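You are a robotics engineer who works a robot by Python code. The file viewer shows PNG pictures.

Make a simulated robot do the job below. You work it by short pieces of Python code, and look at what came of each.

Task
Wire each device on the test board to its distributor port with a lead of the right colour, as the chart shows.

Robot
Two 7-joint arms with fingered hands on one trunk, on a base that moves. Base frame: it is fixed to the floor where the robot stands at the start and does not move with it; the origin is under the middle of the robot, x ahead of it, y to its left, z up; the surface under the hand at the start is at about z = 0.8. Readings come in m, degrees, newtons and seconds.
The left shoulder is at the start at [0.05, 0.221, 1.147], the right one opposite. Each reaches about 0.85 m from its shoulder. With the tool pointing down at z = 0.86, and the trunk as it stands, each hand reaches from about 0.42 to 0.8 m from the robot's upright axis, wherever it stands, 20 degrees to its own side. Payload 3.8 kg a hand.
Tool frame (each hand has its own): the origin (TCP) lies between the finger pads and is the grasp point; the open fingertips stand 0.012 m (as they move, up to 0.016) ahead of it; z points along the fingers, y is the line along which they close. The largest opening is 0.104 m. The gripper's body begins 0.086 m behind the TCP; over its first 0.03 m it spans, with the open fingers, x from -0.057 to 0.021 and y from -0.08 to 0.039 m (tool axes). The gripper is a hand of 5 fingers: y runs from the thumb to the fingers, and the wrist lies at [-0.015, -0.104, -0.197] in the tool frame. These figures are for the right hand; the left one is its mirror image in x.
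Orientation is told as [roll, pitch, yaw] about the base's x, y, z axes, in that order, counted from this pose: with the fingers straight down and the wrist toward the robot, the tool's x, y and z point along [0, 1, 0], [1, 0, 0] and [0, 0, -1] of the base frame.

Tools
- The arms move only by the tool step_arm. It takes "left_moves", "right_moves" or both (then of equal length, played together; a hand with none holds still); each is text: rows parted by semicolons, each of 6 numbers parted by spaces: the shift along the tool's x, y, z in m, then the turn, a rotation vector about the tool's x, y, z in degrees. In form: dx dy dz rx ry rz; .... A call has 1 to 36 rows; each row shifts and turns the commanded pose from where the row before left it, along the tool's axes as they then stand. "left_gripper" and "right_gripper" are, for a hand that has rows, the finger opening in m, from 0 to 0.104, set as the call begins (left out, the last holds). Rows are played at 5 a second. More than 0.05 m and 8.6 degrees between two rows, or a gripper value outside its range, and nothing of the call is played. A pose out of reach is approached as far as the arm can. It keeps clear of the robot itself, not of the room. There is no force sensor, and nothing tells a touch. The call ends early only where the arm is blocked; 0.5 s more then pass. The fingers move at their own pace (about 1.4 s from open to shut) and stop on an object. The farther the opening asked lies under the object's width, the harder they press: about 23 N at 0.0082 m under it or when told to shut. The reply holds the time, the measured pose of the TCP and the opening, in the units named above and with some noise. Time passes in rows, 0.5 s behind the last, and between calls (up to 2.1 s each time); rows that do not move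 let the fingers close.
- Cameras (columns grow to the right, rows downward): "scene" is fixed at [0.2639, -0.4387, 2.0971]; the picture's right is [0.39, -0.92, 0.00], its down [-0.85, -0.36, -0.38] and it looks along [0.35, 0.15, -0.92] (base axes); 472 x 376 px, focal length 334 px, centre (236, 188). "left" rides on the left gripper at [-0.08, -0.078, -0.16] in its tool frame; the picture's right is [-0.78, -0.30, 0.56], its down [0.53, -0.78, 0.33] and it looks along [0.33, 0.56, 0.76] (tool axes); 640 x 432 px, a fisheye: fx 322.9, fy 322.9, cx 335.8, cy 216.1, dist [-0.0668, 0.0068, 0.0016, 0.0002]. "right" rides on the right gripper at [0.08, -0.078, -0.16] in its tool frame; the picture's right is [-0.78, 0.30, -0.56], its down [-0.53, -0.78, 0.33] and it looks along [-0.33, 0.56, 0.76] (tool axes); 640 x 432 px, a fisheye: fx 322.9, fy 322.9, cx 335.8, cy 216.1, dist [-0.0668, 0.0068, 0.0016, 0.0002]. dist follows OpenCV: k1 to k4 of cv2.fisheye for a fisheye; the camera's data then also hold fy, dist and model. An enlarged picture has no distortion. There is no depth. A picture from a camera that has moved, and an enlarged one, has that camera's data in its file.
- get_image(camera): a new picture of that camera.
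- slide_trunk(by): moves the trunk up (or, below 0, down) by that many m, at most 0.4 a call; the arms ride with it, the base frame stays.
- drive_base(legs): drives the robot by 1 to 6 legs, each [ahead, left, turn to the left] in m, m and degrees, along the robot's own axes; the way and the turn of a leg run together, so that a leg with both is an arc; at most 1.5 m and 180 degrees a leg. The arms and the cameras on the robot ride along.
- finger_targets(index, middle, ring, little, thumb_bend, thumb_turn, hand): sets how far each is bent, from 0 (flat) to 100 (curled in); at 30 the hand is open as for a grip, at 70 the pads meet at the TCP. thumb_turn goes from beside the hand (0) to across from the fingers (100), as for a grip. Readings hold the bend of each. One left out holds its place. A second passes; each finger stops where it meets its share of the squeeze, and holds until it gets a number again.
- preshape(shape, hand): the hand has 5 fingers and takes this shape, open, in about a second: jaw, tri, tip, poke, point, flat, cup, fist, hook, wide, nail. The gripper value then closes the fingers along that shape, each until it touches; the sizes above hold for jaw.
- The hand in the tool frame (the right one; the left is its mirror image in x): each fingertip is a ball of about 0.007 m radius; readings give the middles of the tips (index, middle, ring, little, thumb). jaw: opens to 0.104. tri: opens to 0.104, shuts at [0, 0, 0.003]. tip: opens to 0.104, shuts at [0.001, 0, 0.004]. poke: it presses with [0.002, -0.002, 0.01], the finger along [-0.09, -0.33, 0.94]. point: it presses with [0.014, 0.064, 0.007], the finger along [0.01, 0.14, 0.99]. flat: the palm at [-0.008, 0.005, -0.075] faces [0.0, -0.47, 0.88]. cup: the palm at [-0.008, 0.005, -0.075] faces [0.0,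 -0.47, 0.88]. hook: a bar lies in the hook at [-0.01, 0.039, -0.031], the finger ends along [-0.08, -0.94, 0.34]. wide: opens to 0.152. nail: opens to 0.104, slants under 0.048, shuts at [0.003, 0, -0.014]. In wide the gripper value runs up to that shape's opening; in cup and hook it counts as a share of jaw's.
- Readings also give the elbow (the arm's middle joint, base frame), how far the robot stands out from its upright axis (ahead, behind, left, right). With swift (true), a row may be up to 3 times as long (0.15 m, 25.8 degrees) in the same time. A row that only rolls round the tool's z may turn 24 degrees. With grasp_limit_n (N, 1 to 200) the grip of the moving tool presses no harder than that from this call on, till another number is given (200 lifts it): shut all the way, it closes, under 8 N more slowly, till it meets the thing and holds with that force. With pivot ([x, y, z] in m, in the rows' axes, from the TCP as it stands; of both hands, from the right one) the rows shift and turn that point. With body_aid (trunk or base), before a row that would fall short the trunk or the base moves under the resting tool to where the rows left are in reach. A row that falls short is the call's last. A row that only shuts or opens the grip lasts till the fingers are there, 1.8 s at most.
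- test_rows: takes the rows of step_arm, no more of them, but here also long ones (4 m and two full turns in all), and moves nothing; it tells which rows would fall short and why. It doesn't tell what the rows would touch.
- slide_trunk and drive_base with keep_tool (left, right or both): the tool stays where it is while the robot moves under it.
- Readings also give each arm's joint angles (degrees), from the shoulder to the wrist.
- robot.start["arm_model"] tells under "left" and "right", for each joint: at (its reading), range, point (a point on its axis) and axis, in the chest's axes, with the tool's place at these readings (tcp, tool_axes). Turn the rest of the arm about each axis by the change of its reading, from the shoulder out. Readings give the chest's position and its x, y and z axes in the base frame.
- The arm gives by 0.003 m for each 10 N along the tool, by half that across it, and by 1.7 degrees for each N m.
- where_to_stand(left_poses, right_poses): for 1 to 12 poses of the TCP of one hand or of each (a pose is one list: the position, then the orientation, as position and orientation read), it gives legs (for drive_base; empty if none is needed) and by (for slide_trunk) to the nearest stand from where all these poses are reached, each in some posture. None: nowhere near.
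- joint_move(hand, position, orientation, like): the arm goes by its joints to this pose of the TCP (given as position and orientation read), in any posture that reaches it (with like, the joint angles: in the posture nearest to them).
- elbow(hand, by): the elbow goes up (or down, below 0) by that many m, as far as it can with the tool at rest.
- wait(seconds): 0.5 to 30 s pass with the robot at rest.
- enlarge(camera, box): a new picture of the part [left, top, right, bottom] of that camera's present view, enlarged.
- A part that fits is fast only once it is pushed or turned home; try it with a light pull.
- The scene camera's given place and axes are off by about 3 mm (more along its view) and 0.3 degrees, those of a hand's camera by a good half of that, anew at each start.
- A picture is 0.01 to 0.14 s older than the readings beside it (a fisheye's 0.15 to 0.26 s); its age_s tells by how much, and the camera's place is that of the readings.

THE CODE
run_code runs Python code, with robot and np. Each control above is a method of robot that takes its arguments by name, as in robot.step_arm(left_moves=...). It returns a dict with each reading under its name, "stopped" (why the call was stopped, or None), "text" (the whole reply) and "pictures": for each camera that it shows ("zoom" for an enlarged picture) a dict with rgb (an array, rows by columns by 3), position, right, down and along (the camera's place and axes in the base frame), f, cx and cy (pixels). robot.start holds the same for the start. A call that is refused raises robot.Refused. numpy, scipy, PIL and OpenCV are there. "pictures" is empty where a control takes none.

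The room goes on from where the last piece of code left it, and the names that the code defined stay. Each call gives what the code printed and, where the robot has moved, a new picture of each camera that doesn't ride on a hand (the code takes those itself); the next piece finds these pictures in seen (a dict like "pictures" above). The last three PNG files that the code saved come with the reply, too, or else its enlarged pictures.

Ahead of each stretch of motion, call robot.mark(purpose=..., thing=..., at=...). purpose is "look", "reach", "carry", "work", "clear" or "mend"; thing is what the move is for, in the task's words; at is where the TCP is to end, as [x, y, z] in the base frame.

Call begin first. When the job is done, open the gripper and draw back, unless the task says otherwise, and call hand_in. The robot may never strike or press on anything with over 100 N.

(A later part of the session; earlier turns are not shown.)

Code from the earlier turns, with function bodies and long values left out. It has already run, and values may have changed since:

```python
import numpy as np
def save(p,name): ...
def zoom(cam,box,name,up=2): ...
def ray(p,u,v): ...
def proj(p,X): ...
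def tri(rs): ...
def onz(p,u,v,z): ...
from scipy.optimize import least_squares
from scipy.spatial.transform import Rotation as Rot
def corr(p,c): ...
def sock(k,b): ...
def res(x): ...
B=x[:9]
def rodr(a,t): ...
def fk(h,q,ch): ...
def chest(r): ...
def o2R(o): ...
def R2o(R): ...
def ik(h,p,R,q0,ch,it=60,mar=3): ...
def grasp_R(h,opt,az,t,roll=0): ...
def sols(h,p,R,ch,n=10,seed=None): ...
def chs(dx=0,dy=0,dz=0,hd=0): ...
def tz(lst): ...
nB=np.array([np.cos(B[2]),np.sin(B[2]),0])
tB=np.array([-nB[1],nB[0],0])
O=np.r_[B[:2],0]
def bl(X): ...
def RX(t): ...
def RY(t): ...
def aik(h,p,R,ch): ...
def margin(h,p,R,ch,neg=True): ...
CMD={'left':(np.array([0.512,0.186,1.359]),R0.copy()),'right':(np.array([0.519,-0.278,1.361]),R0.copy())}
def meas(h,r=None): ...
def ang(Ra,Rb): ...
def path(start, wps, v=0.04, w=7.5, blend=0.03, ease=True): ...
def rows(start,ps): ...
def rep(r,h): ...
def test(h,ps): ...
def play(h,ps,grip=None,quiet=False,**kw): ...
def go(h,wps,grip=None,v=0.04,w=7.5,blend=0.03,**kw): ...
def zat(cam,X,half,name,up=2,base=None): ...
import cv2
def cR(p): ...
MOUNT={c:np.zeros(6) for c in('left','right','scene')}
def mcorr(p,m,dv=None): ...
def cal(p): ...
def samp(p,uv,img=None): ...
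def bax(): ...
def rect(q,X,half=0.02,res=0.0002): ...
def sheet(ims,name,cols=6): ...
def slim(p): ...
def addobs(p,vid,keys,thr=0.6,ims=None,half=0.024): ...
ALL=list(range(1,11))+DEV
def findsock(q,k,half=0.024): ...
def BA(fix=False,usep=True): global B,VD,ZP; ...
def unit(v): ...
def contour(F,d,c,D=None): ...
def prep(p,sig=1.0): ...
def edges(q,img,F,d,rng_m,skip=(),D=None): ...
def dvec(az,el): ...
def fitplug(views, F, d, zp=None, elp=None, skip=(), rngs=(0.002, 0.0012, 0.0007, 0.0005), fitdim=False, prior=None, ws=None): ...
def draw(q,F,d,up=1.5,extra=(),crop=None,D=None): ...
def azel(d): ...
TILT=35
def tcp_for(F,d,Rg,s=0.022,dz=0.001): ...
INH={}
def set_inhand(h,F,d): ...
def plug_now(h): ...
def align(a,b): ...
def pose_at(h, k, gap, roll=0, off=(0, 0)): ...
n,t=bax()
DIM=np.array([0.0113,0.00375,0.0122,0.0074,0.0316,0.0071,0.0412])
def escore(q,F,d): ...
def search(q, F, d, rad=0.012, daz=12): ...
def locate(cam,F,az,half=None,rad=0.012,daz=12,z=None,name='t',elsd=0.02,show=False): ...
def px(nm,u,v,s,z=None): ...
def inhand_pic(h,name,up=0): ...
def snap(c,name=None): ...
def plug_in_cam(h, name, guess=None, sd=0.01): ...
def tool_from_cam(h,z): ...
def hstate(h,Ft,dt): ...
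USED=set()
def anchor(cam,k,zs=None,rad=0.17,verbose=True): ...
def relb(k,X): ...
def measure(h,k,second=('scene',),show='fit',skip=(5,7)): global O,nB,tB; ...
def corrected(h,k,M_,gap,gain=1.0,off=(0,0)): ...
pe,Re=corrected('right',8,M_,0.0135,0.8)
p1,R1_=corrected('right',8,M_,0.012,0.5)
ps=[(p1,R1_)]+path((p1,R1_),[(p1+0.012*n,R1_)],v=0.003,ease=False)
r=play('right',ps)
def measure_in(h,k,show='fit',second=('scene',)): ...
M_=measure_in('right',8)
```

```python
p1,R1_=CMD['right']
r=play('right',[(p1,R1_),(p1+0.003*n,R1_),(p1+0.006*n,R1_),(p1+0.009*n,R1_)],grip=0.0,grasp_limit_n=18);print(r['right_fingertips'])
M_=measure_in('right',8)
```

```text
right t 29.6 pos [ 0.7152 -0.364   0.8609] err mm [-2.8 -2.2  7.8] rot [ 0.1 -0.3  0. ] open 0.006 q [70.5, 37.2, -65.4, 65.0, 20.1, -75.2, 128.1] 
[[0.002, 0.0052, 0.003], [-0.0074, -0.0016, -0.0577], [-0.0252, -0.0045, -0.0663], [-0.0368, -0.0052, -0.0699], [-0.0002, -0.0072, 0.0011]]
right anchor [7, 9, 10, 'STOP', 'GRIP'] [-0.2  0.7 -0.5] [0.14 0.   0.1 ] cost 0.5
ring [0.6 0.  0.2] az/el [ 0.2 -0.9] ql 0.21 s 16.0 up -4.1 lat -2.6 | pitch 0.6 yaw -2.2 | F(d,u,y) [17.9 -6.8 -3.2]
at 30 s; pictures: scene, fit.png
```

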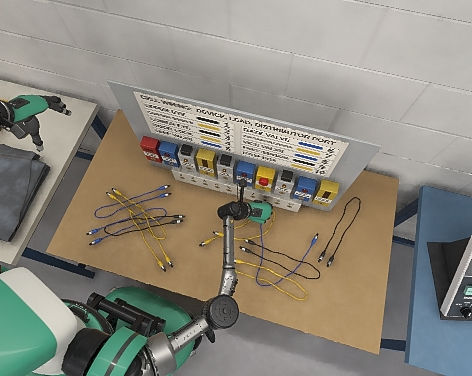

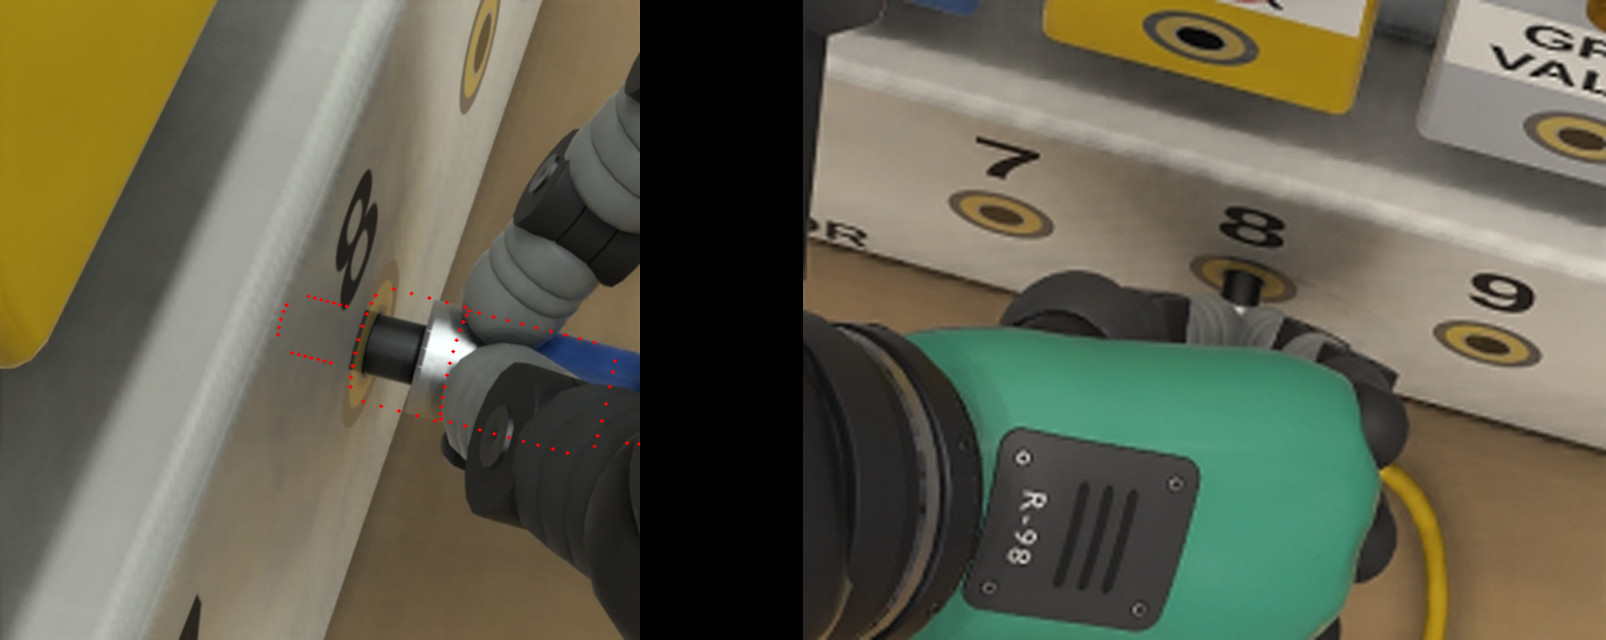

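```python
zat('right',sock(8,B)-0.006*n,30,'a',1.5)
p1,R1_=CMD['right']
robot.mark(purpose='mend',thing='blue plug in port 8',at=(p1-0.021*n).tolist())
r=play('right',[(p1-0.003*n+[0,0,0.003],R1_),(p1-0.006*n+[0,0,0.003],R1_),(p1-0.011*n+[0,0,0.002],R1_),(p1-0.016*n+[0,0,0.0],R1_),(p1-0.0195*n+[0,0,-0.001],R1_)],grip=0.026,grasp_limit_n=6);print(r['right_fingertips'])
M_=measure_in('right',8,second=('scene','left'))
```

```text
right t 31.0 pos [ 0.6987 -0.3641  0.854 ] err mm [0.  0.1 1.9] rot [ 0.1 -0.1  0. ] open 0.0277 q [68.1, 40.7, -65.0, 71.3, 19.8, -76.8, 129.9] 
[[-0.0001, 0.0204, 0.0037], [-0.0088, -0.0036, -0.0479], [-0.0244, -0.0067, -0.0549], [-0.0351, -0.0082, -0.0617], [-0.0002, -0.0216, 0.0034]]
right anchor [] [0. 0. 0.] [0. 0. 0.] cost 0.0
ring [-10.2  -1.1  -0.4] az/el [0.8 1.6] ql 0.45 s 20.5 up -0.0 lat -1.5 | pitch 3.0 yaw -2.7 | F(d,u,y) [22.4 -1.8 -2.4]
at 31 s; pictures: scene, a.png
```

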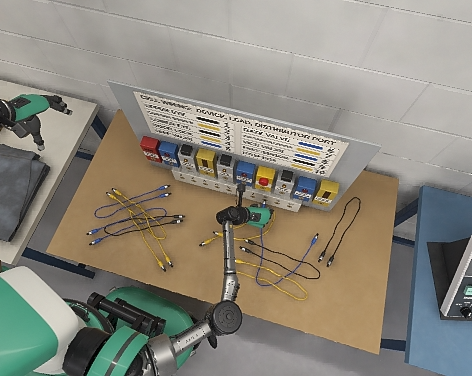

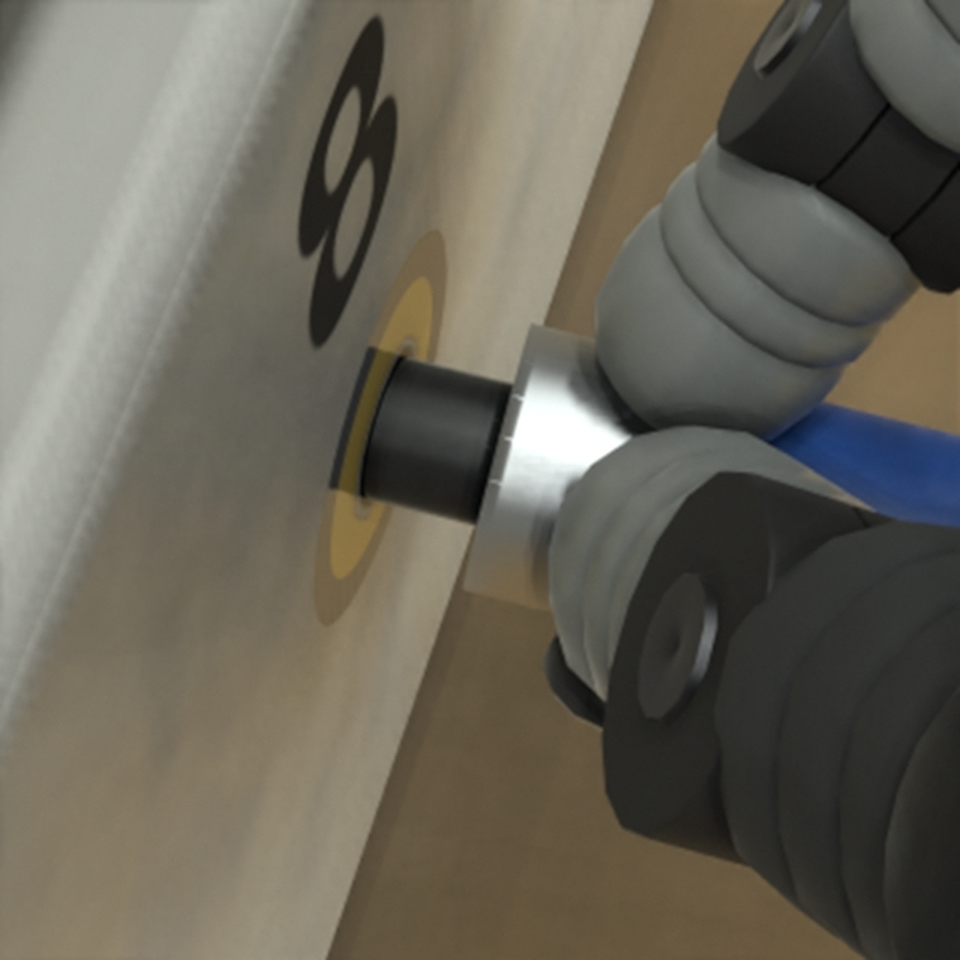

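```python
M_=measure_in('right',8)
zat('left',sock(8,B)-0.02*n,14,'a',1.5);snap('right','r');
```

```text
right anchor [] [0. 0. 0.] [0. 0. 0.] cost 0.0
ring [-10.2  -1.1  -0.4] az/el [0.7 1.6] ql 0.45 s 20.5 up -0.0 lat -1.5 | pitch 3.1 yaw -2.6 | F(d,u,y) [22.4 -1.8 -2.4]
at 31 s; pictures: fit.png, a.png, r.png
```

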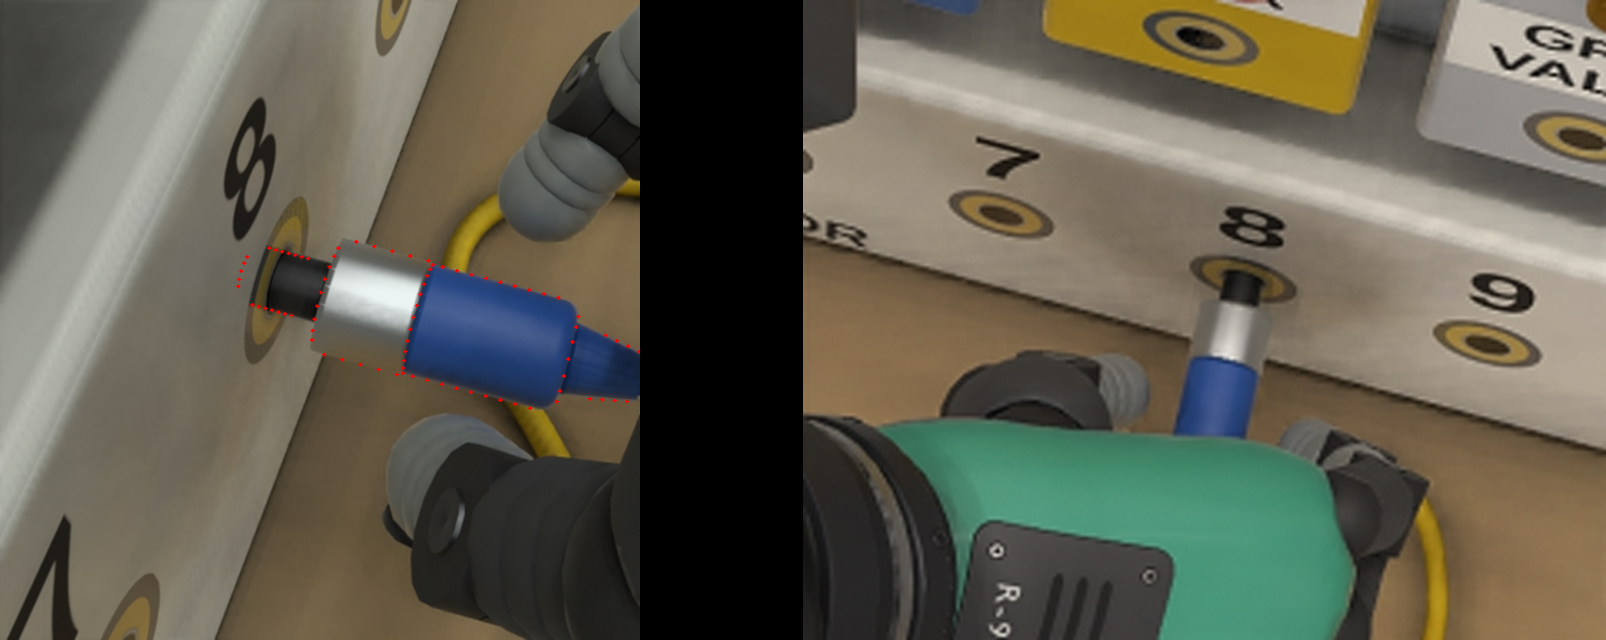

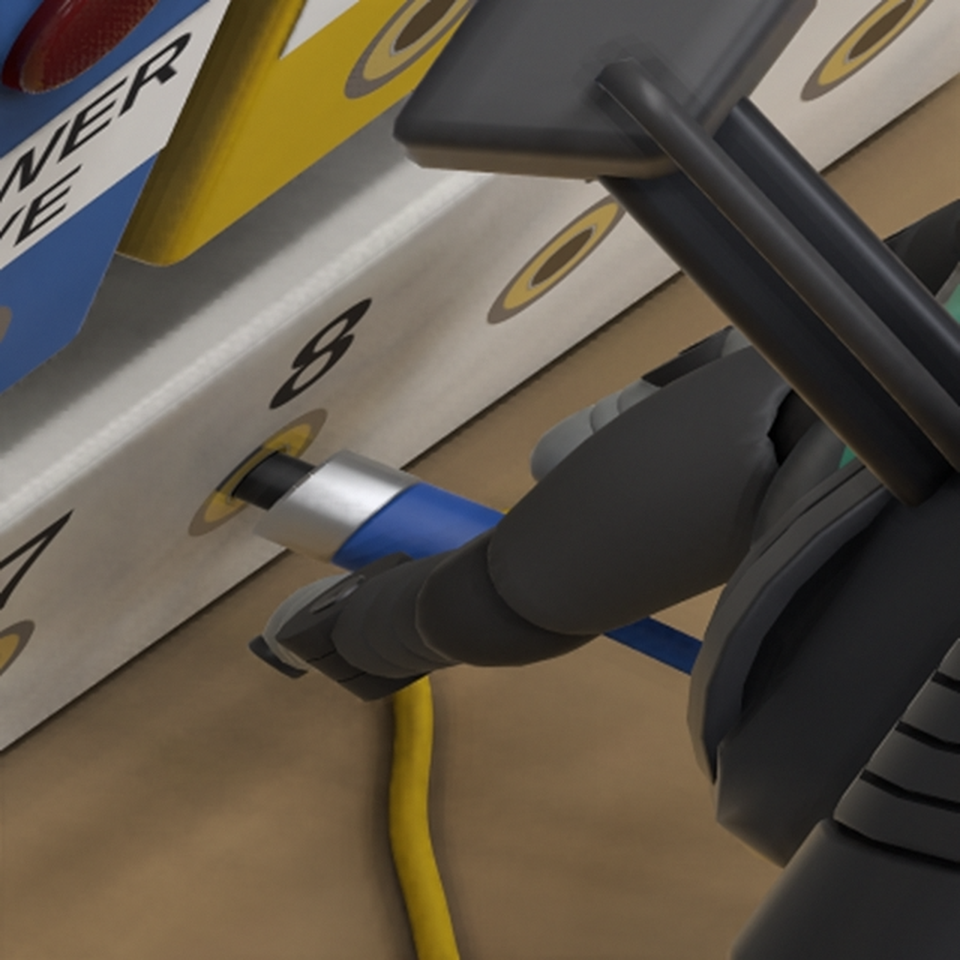

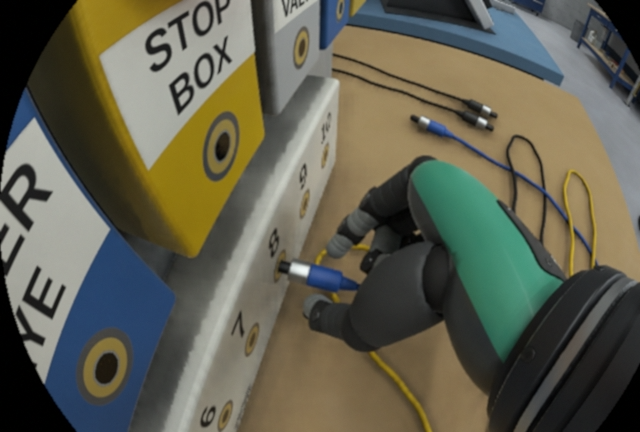

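```python
p1,R1_=CMD['right'];pb=p1-0.0155*n+[0,0,0.0003]+0.001*t
robot.mark(purpose='work',thing='blue plug into port 8',at=(pb+0.008*n).tolist())
r=play('right',[(p1-0.007*n,R1_),(pb,R1_)],quiet=True)
r=play('right',[(pb,R1_)]*4,grip=0.0,grasp_limit_n=10);print(r['right_fingertips'])
M_=measure_in('right',8,show='a')
```

```text
right t 34.1 pos [ 0.6833 -0.3644  0.8547] err mm [0.1 0.7 2.3] rot [ 0.1 -0.1  0. ] open 0.0002 q [67.8, 44.1, -66.5, 76.7, 21.0, -78.5, 132.0] 
[[0.0023, 0.0048, 0.0032], [-0.0081, -0.0044, -0.0549], [-0.0249, -0.0069, -0.0616], [-0.0357, -0.0064, -0.0671], [0.0004, -0.0051, 0.0025]]
right anchor ['STOP', 'GRIP'] [2.6 1.  1. ] [ 0.09 -0.26  0.15] cost 1.6
ring [-6.6  0.3 -0.4] az/el [-0.5  3.2] ql 0.46 s 37.8 up -2.2 lat -1.2 | pitch 4.5 yaw -1.3 | F(d,u,y) [39.8 -2.1 -2.1]
at 37 s; pictures: scene, a.png
```

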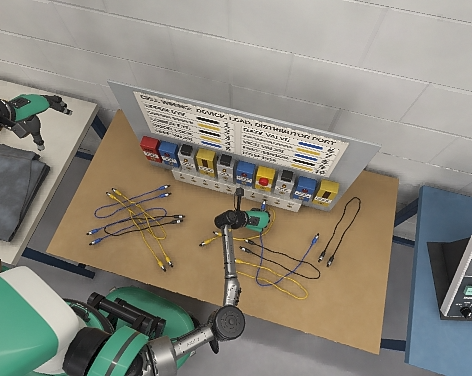

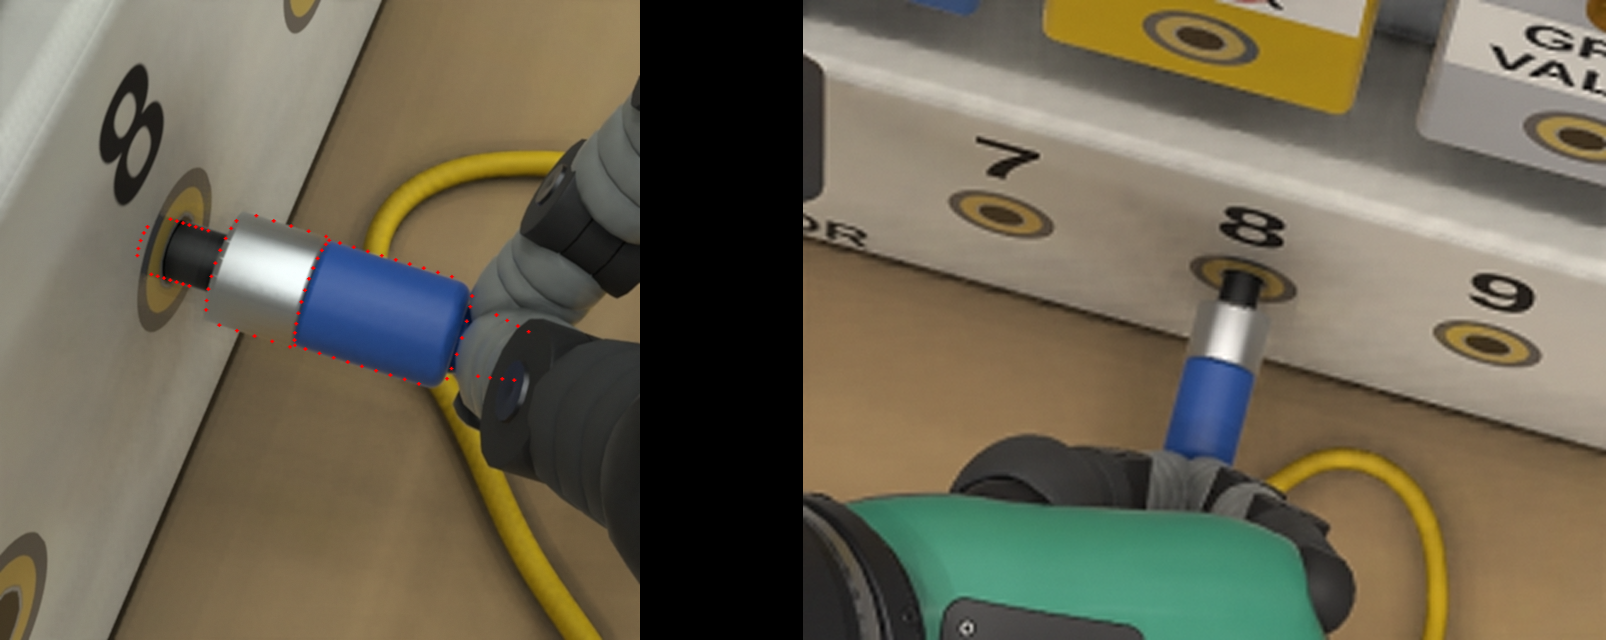

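```python
pb2=pb+[0,0,-0.002]
r=play('right',[(pb2,R1_),(pb2+0.003*n,R1_),(pb2+0.006*n,R1_),(pb2+0.009*n,R1_),(pb2+0.009*n,R1_)]);print(r['right_fingertips'])
M_=measure_in('right',8,show='a')
```

```text
right t 38.7 pos [ 0.6895 -0.3657  0.8526] err mm [-2.6 -1.7  2.2] rot [-0.1  0.1 -0.1] open 0.0001 q [68.3, 42.5, -66.4, 73.9, 20.8, -77.7, 131.1] 
[[0.0023, 0.0048, 0.0032], [-0.0081, -0.0044, -0.0549], [-0.025, -0.0064, -0.0619], [-0.0373, -0.0066, -0.0666], [-0.0021, -0.005, 0.002]]
right anchor [7, 9, 10, 'STOP', 'GRIP', 5, 6, 'LOWER'] [0.4 0.6 0.7] [ 0.09 -0.    0.02] cost 0.4
ring [-7.3  0.4 -0.6] az/el [-0.7  4.2] ql 0.35 s 32.1 up -0.9 lat -3.1 | pitch 5.9 yaw -1.4 | F(d,u,y) [34.  -0.4 -3.9]
at 39 s; pictures: scene, a.png
```

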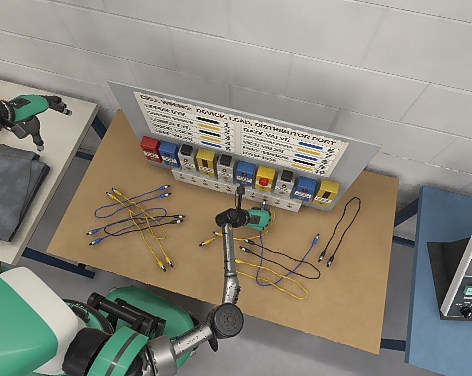

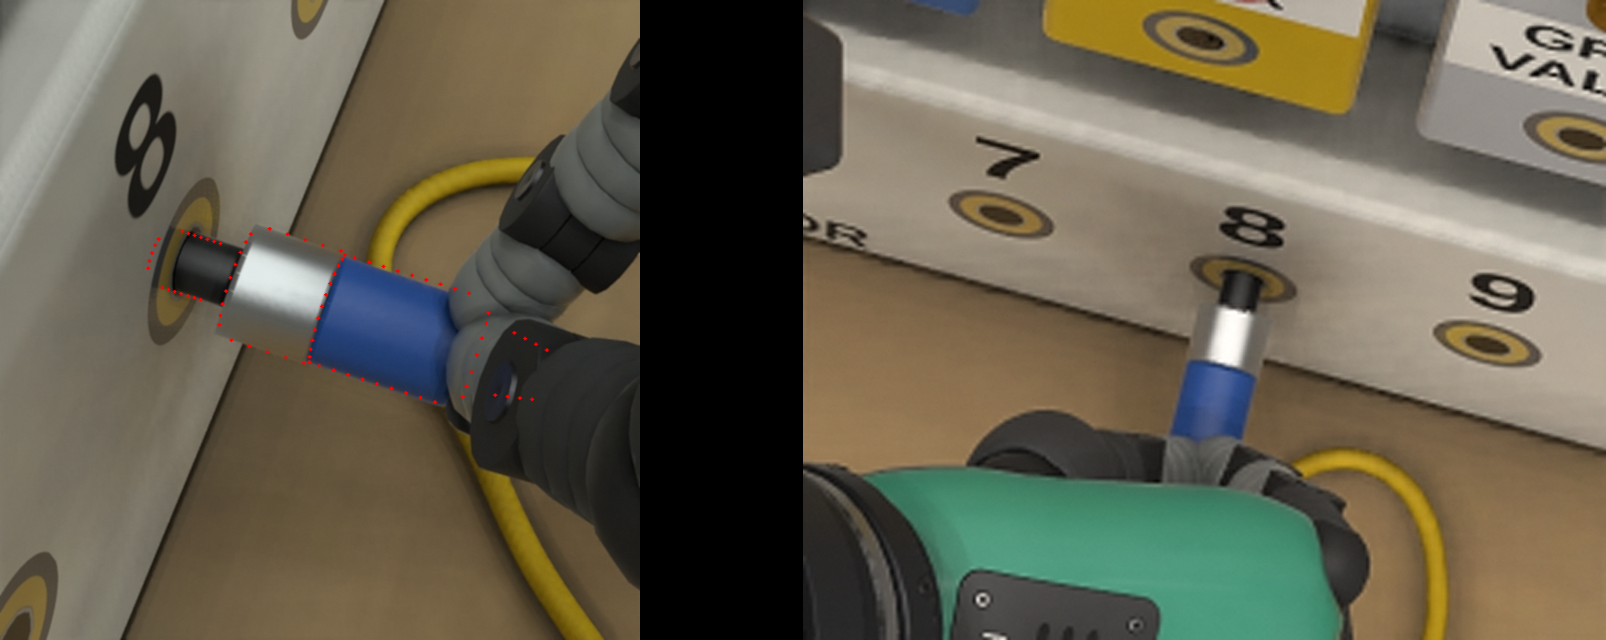

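```python
pc=CMD['right'][0]+0.002*t+[0,0,0.0015]
r=play('right',[(pc-0.002*n,R1_),(pc,R1_),(pc+0.0025*n,R1_),(pc+0.005*n,R1_),(pc+0.005*n,R1_)],grip=0.0,grasp_limit_n=18);print(r['right_fingertips'])
M_=measure_in('right',8,show='a');print(relb(8,M_[2][0]),relb(8,CMD['right'][0]))
```

```text
right t 40.0 pos [ 0.6962 -0.3639  0.8565] err mm [-0.6 -2.5  4.6] rot [-0.1  0.   0. ] open 0.0001 q [68.8, 41.4, -66.2, 72.5, 20.6, -77.4, 130.6] 
[[0.0023, 0.0048, 0.0032], [-0.0091, -0.0044, -0.0518], [-0.0255, -0.0072, -0.0606], [-0.0358, -0.0069, -0.0664], [-0.0006, -0.0048, 0.002]]
right anchor [7, 9, 10, 'STOP', 'GRIP', 5, 6, 'LOWER'] [1.8 1.8 1.9] [0.08 0.09 0.05] cost 2.0
ring [-8.4 -0.2 -0.1] az/el [-1.4  1.2] ql 0.20 s 24.6 up -0.9 lat -0.9 | pitch 2.8 yaw -0.6 | F(d,u,y) [26.6 -2.5 -1.2]
[-35.038   -0.402    3.1975] [-35.4752   0.1263  -0.3543]
at 40 s; pictures: scene, a.png
```

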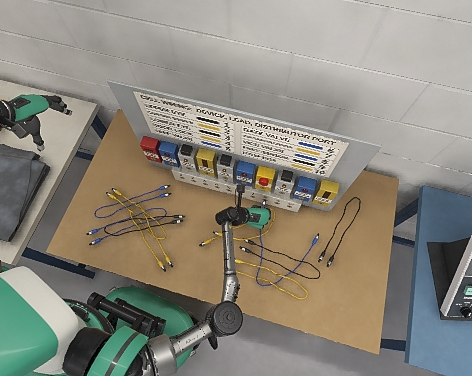

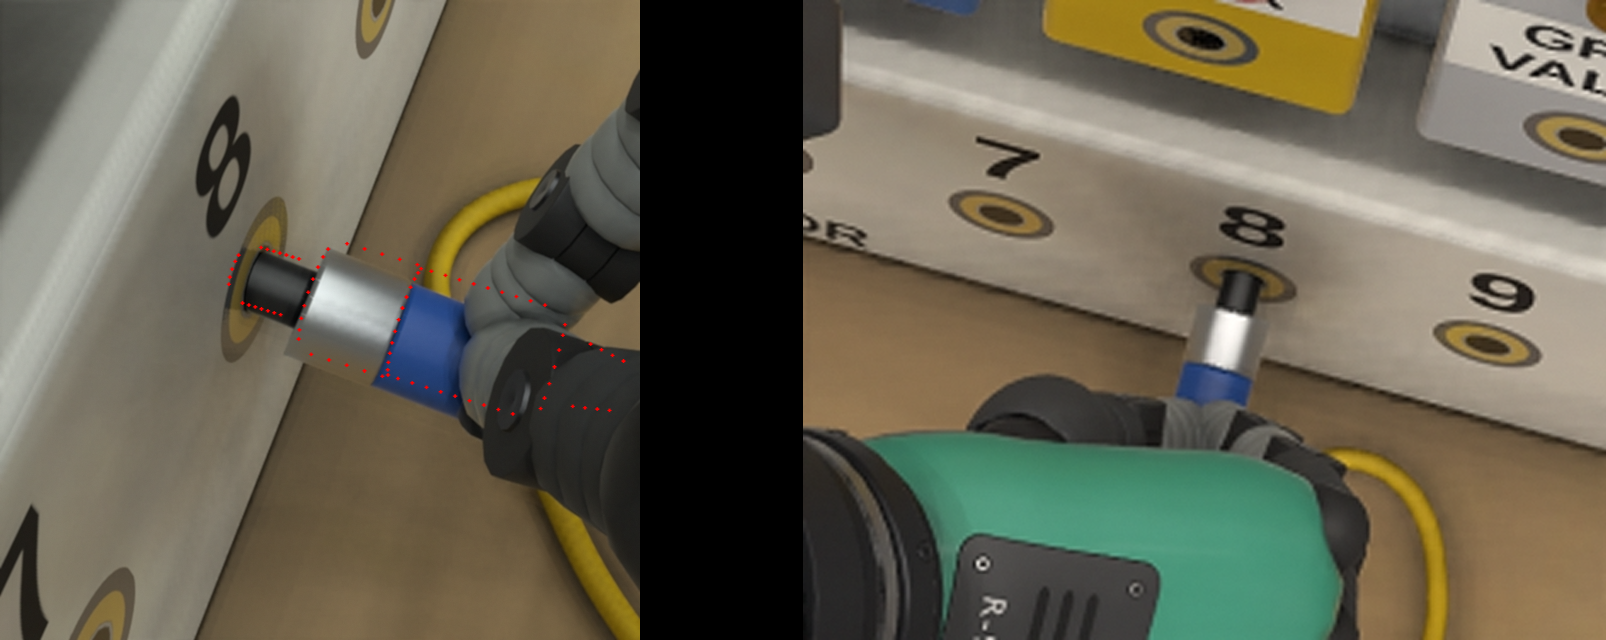

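```python
pn=CMD['right'][0]+0.004*n+[0,0,0.0005]-0.001*t
r=play('right',[(pn-0.003*n+[0,0,0.003],R1_),(pn-0.002*n+[0,0,0.003],R1_),(pn-0.001*n+[0,0,0.002],R1_),(pn,R1_),(pn,R1_),(pn,R1_)],grip=0.026,grasp_limit_n=4);print(r['right_fingertips'])
M_=measure_in('right',8,show='a');print(relb(8,M_[2][0]),relb(8,CMD['right'][0]))
z=zat('right',sock(8,B)-0.008*n,30,'b',1.5)
```

```text
right t 41.2 pos [ 0.7    -0.3635  0.854 ] err mm [-0.9 -1.6  1.6] rot [ 0.1 -0.1  0.1] open 0.0253 q [69.0, 40.6, -66.1, 71.0, 20.5, -76.8, 130.3] 
[[0.0003, 0.0197, 0.0046], [-0.0093, -0.0039, -0.047], [-0.0258, -0.0071, -0.0556], [-0.0372, -0.008, -0.0625], [-0.0007, -0.0213, 0.0029]]
right anchor [7, 9, 10, 'STOP', 'GRIP', 5, 6, 'LOWER'] [0.8 1.5 1.3] [0.04 0.   0.09] cost 1.9
ring [-7.9  0.3 -0.6] az/el [-0.8  2.5] ql 0.37 s 19.9 up -1.1 lat -0.9 | pitch 4.1 yaw -1.1 | F(d,u,y) [21.9 -2.5 -1.3]
[-29.7504  -0.2484   2.5442] [-31.4753  -0.8742   0.1457]
at 41 s; pictures: scene, a.png, b.png
```

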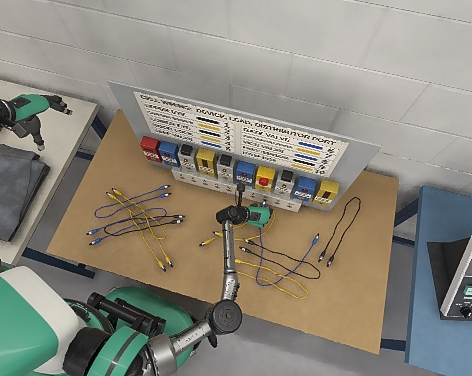

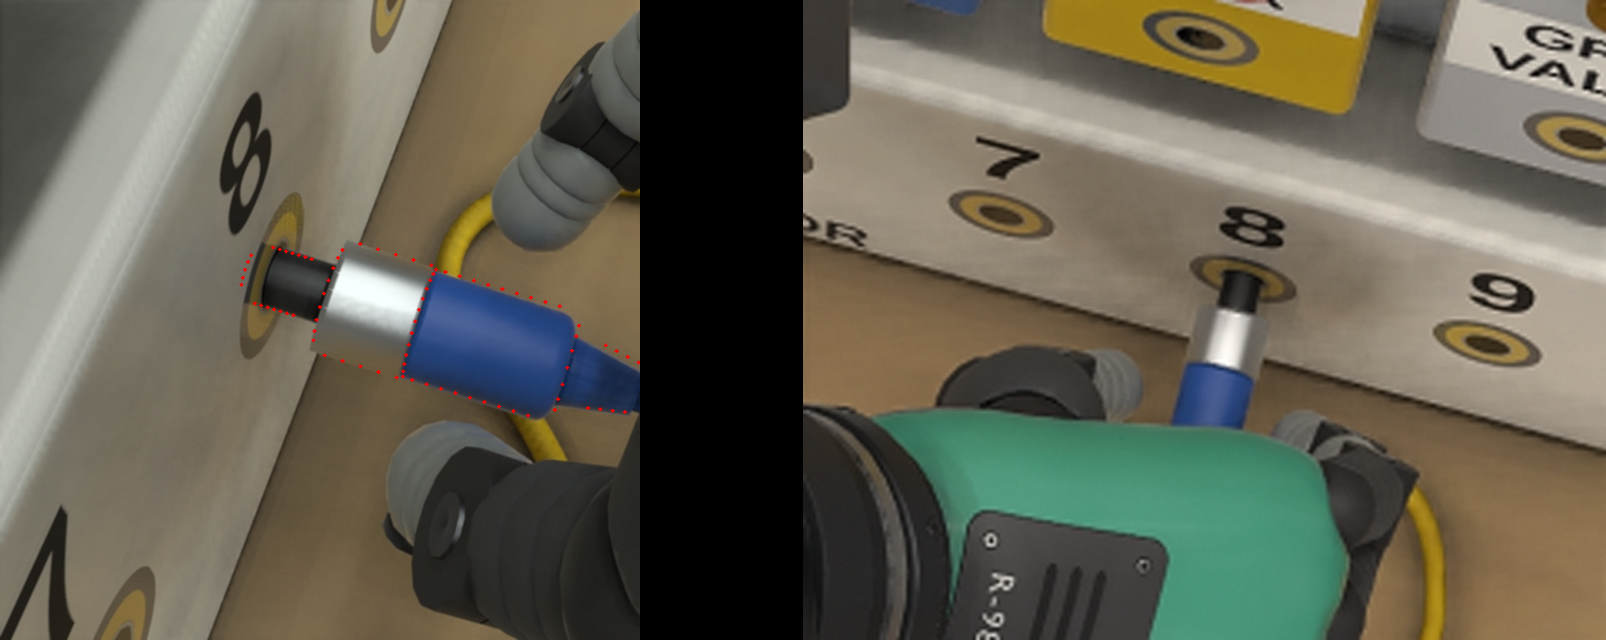

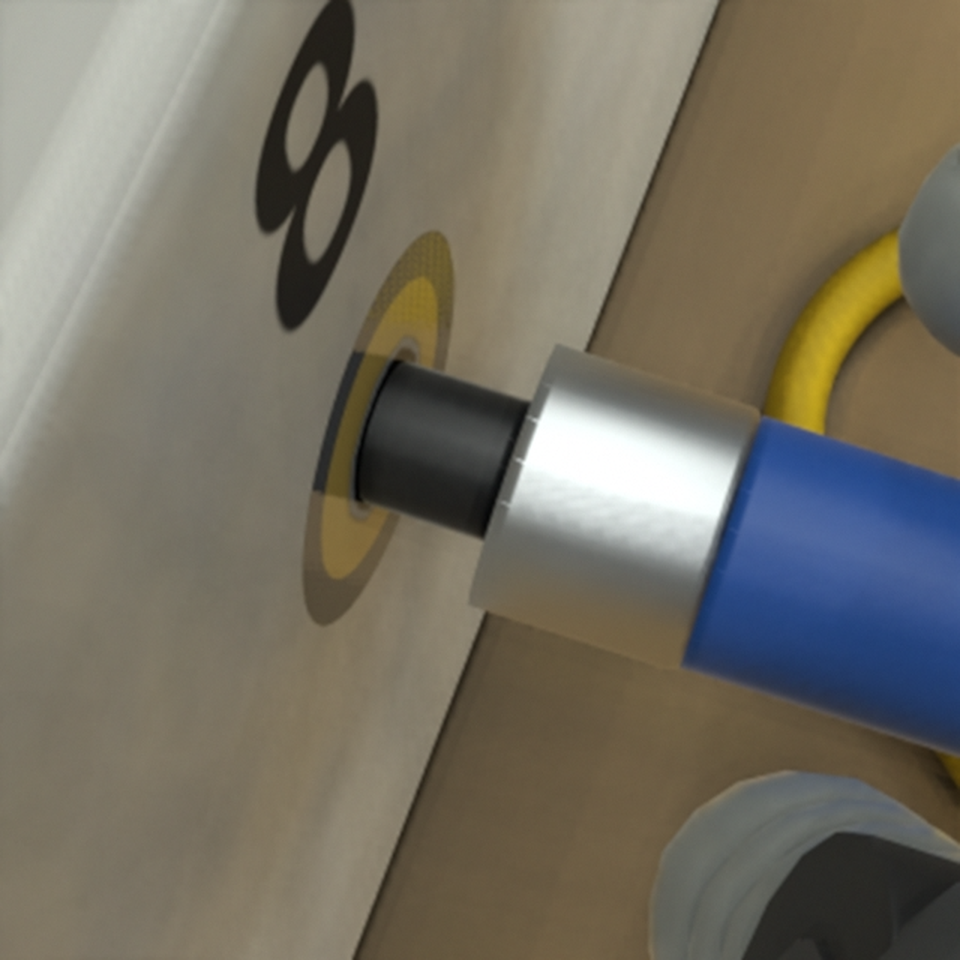

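```python
def measure_in(h,k,show='fit',second=('scene',),quiet=False):
    Fp,dp=plug_now(h);z=zat(h,Fp+0.002*dp,62,'m_'+h,0);dv=anchor(h,k,[z],verbose=not quiet);q=mcorr(z,MOUNT[h],dv);n,t=bax();X=sock(k,B)
    p,R=tool_from_cam(h,z);Rd=Rot.from_rotvec(dv[3:]).as_matrix();p=z['position']+dv[:3]+Rd@(p-z['position']);R=Rd@R
    def pri(F_,d_):
        H=F_+d_*((X-F_)@n/(d_@n));return np.r_[(H-X)@t/0.0003,(H[2]-X[2])/0.0003,(d_-n)/0.15]
    best=None
    for g in np.arange(-0.001,0.0125,0.0015):
        for el in(0,0.1):
            d0=dvec(B[2],el);F_,d_,ql=fitplug([q],X-g*d0,d0,skip=(0,1,7) if g<0.006 else (1,7),rngs=(0.001,0.0005),prior=pri)
            if best is None or ql>best[2]:best=(F_,d_,ql)
    F_,d_,ql=best;V=[q]
    for c in second:
        z2=zat(c,X-0.01*n,22 if c=='scene' else 16,'m_'+c,0);V.append(mcorr(z2,MOUNT[c],anchor(c,k,[z2],verbose=False)))
    F_,d_,ql=fitplug(V,F_,d_,skip=(0,1,7),rngs=(0.0008,0.0005),prior=pri,ws=[1]+[0.6]*len(second))
    print('ring',np.round(relb(k,F_),1),'az/el',np.round(azel(d_)-[np.degrees(B[2]),0],1),'ql %.2f'%ql,hstate(h,R.T@(F_-p),R.T@d_),'| tool-cmd',np.round(relb(k,p)-relb(k,CMD[h][0]),1))
    sheet([draw(v,F_,d_,640/v['rgb'].shape[0]) for v in V],show,2)
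    return F_,d_,(p,R)
M_=measure_in('right',8,show='a')
```

```text
right anchor [7, 9, 10, 'STOP', 'GRIP', 5, 6, 'LOWER'] [0.8 1.5 1.3] [0.04 0.   0.09] cost 2.0
ring [-7.1 -0.2 -1.5] az/el [0.5 8.4] ql 0.49 s 20.3 up -4.1 lat 0.0 | pitch 9.9 yaw -2.3 | F(d,u,y) [22.7 -3.5 -0.8] | tool-cmd [1.7 0.6 2.4]
at 41 s; pictures: a.png
```

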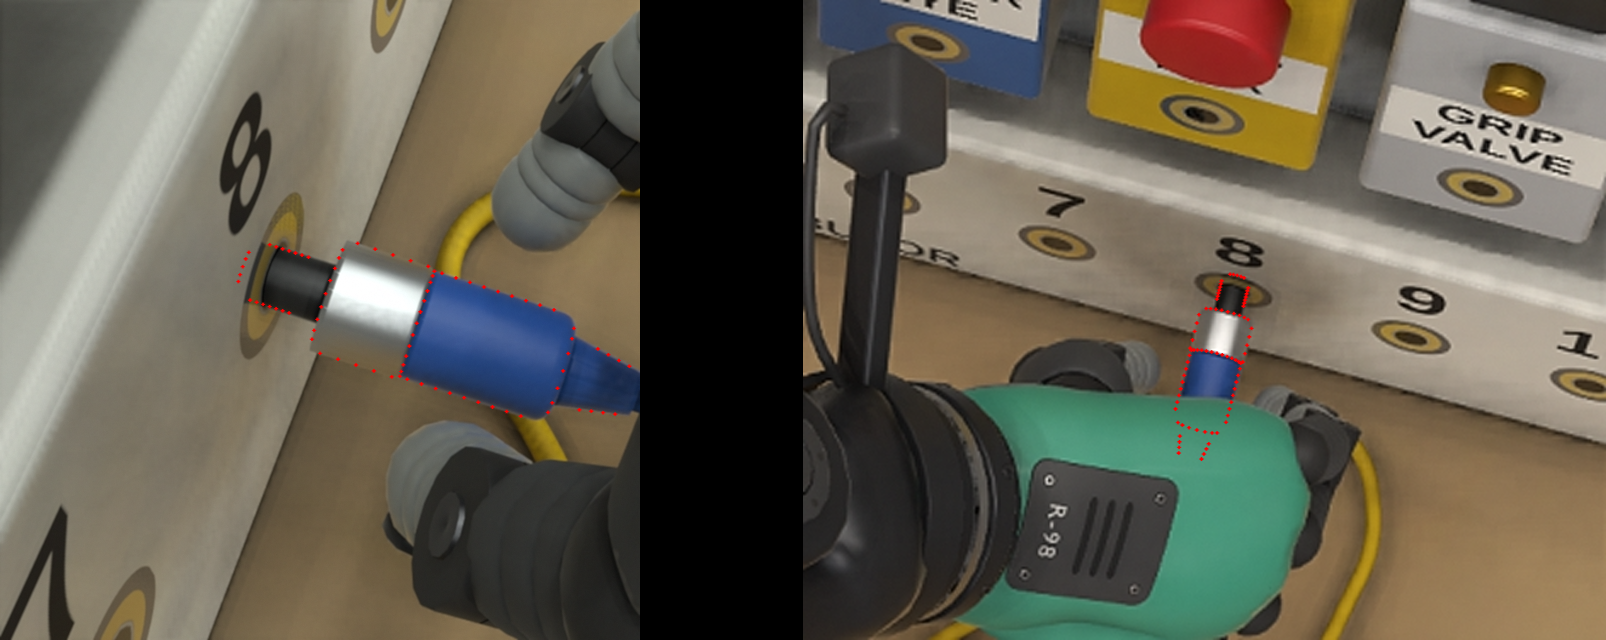

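```python
F_,d_,(pt,Rt)=M_
Rc=align(n,d_);Rn=Rc@grasp_R('right','B',np.degrees(B[2]),TILT+1);G=F_-0.024*d_+[0,0,-0.0018]
pn=G-Rn@np.array([0,0,0.003])+(CMD['right'][0]-pt)
r=play('right',path(CMD['right'],[(pn,Rn)],v=0.004,w=4,ease=False),quiet=True)
r=play('right',[(pn,Rn)]*5,grip=0.0,grasp_limit_n=6);print(r['right_fingertips'])
H=sock(8,B)+(CMD['right'][0]-pt)*0+0.001*n;Rl=Rc.T
pl=pn+(Rl@(G-H)-(G-H));Rl_=Rl@Rn
r=play('right',path(CMD['right'],[(pl,Rl_)],v=0.002,w=3,ease=False)+[(pl,Rl_)]);print(r['right_fingertips'])
M_=measure_in('right',8,show='a')
```

```text
right t 44.2 pos [ 0.6965 -0.364   0.8455] err mm [-1.2 -1.6  0.4] rot [ 0.   0.1 -0.2] open 0.0074 q [62.9, 45.8, -65.7, 78.5, 11.9, -68.6, 141.8] 
[[0.0004, 0.0098, 0.0054], [-0.009, -0.0031, -0.0559], [-0.0251, -0.0061, -0.0646], [-0.0355, -0.0055, -0.0689], [-0.0002, -0.0137, 0.0036]]
right t 45.2 pos [ 0.6985 -0.363   0.8505] err mm [ 1.5 -0.8  0.7] rot [ 0.4  0.2 -0. ] open 0.0074 q [66.6, 43.1, -65.1, 74.6, 19.0, -74.0, 131.6] 
[[0.0004, 0.0098, 0.0054], [-0.0077, -0.0016, -0.059], [-0.0241, -0.0048, -0.0643], [-0.037, -0.0043, -0.0696], [0.0012, -0.0146, 0.0025]]
right anchor ['STOP', 'GRIP', 5, 6, 7, 'LOWER'] [-3.1  0.1 -0.6] [ 0.19 -1.58  0.16] cost 4.3
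ring [-7.2  0.3 -0.1] az/el [-1.2  0.2] ql 0.54 s 23.5 up 3.3 lat -1.2 | pitch -2.2 yaw 1.5 | F(d,u,y) [25.6 -0.5 -0.6] | tool-cmd [2.5 0.4 1.7]
at 45 s; pictures: scene, a.png
```

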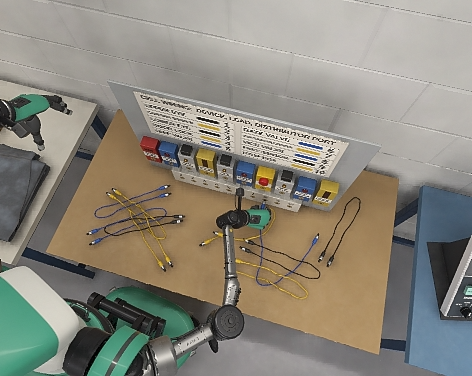

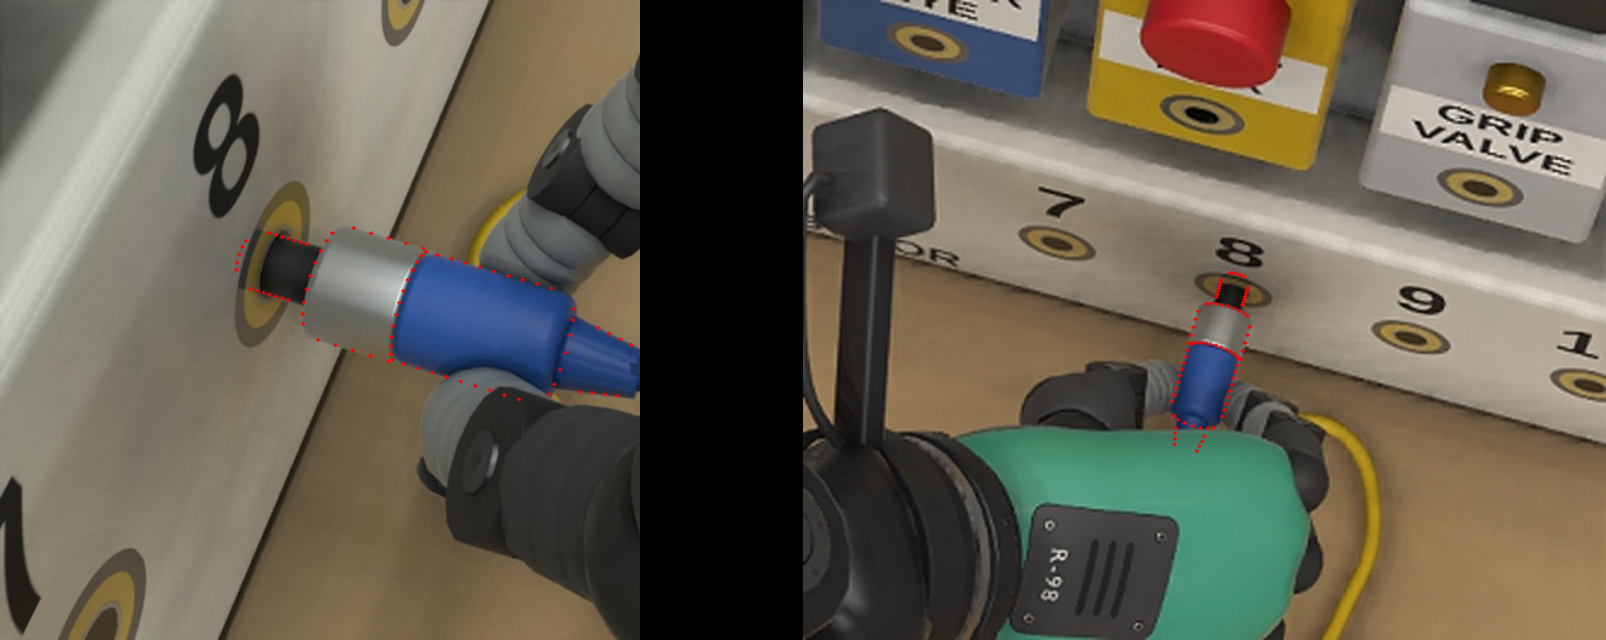

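```python
p1,R1_=CMD['right'];e=n-0.0*t+np.array([0,0,-0.03])
r=play('right',[(p1+0.002*e,R1_),(p1+0.006*e,R1_),(p1+0.010*e,R1_),(p1+0.010*e,R1_)],grip=0.0,grasp_limit_n=12);print(r['right_fingertips'])
M_=measure_in('right',8,show='a')
```

```text
right t 46.0 pos [ 0.7018 -0.3643  0.8522] err mm [-5.2 -3.3  2.7] rot [ 0.2  0.4 -0.1] open 0.0073 q [68.4, 42.0, -66.7, 72.0, 19.9, -73.2, 131.3] 
[[0.0004, 0.0098, 0.0054], [-0.0077, -0.0016, -0.059], [-0.0241, -0.0048, -0.0643], [-0.0368, -0.0064, -0.0706], [-0.0026, -0.013, 0.0027]]
right anchor [7, 9, 10, 'STOP', 'GRIP', 5, 6, 'LOWER'] [-0.2  1.8 -0. ] [ 0.12 -0.15  0.2 ] cost 0.9
ring [-5.5 -0.3 -0.5] az/el [ 0.7 -0.3] ql 0.46 s 22.0 up 3.3 lat -1.1 | pitch -1.0 yaw -0.6 | F(d,u,y) [24.   0.  -1.4] | tool-cmd [-4.2 -1.   1.8]
at 46 s; pictures: scene, a.png
```

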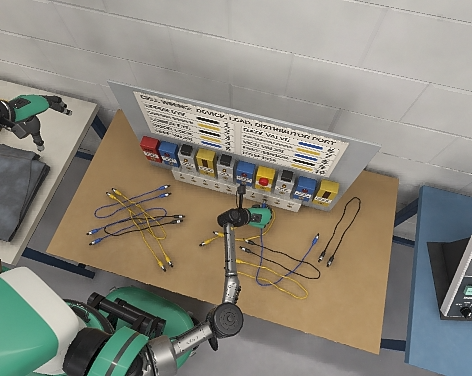

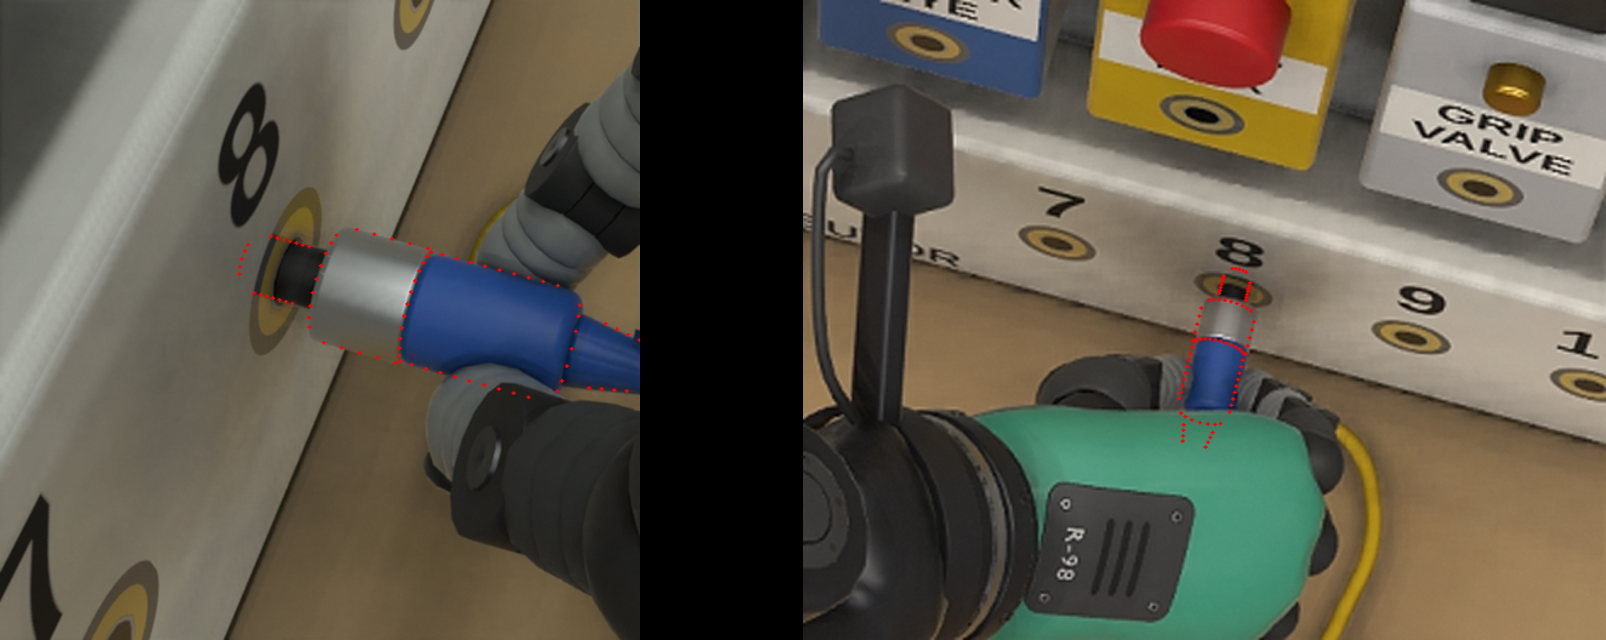

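```python
p1,R1_=CMD['right'];e=n+0.25*t
r=play('right',[(p1+0.002*e,R1_),(p1+0.004*e,R1_),(p1+0.004*e,R1_)],grip=0.0,grasp_limit_n=20);print(r['right_fingertips'])
M_=measure_in('right',8,show='a')
```

```text
right t 46.7 pos [ 0.7048 -0.3648  0.851 ] err mm [-6.  -5.3  1.5] rot [ 0.   0.6 -0.2] open 0.0061 q [68.5, 41.2, -66.7, 70.7, 19.8, -73.0, 131.0] 
[[0.0009, 0.0106, 0.0038], [-0.0077, -0.0016, -0.059], [-0.0241, -0.0048, -0.0643], [-0.0368, -0.0064, -0.0706], [-0.0026, -0.013, 0.0027]]
right anchor [7, 9, 10, 'STOP', 'GRIP', 5, 6, 'LOWER'] [0.5 0.8 1.6] [ 0.09 -0.14  0.21] cost 1.0
ring [-4.1 -0.7 -0.2] az/el [ 2.8 -0.9] ql 0.51 s 20.3 up 3.5 lat -1.2 | pitch -1.5 yaw -2.8 | F(d,u,y) [22.3  0.1 -2.2] | tool-cmd [-5.  -3.1  2.1]
at 47 s; pictures: scene, a.png
```

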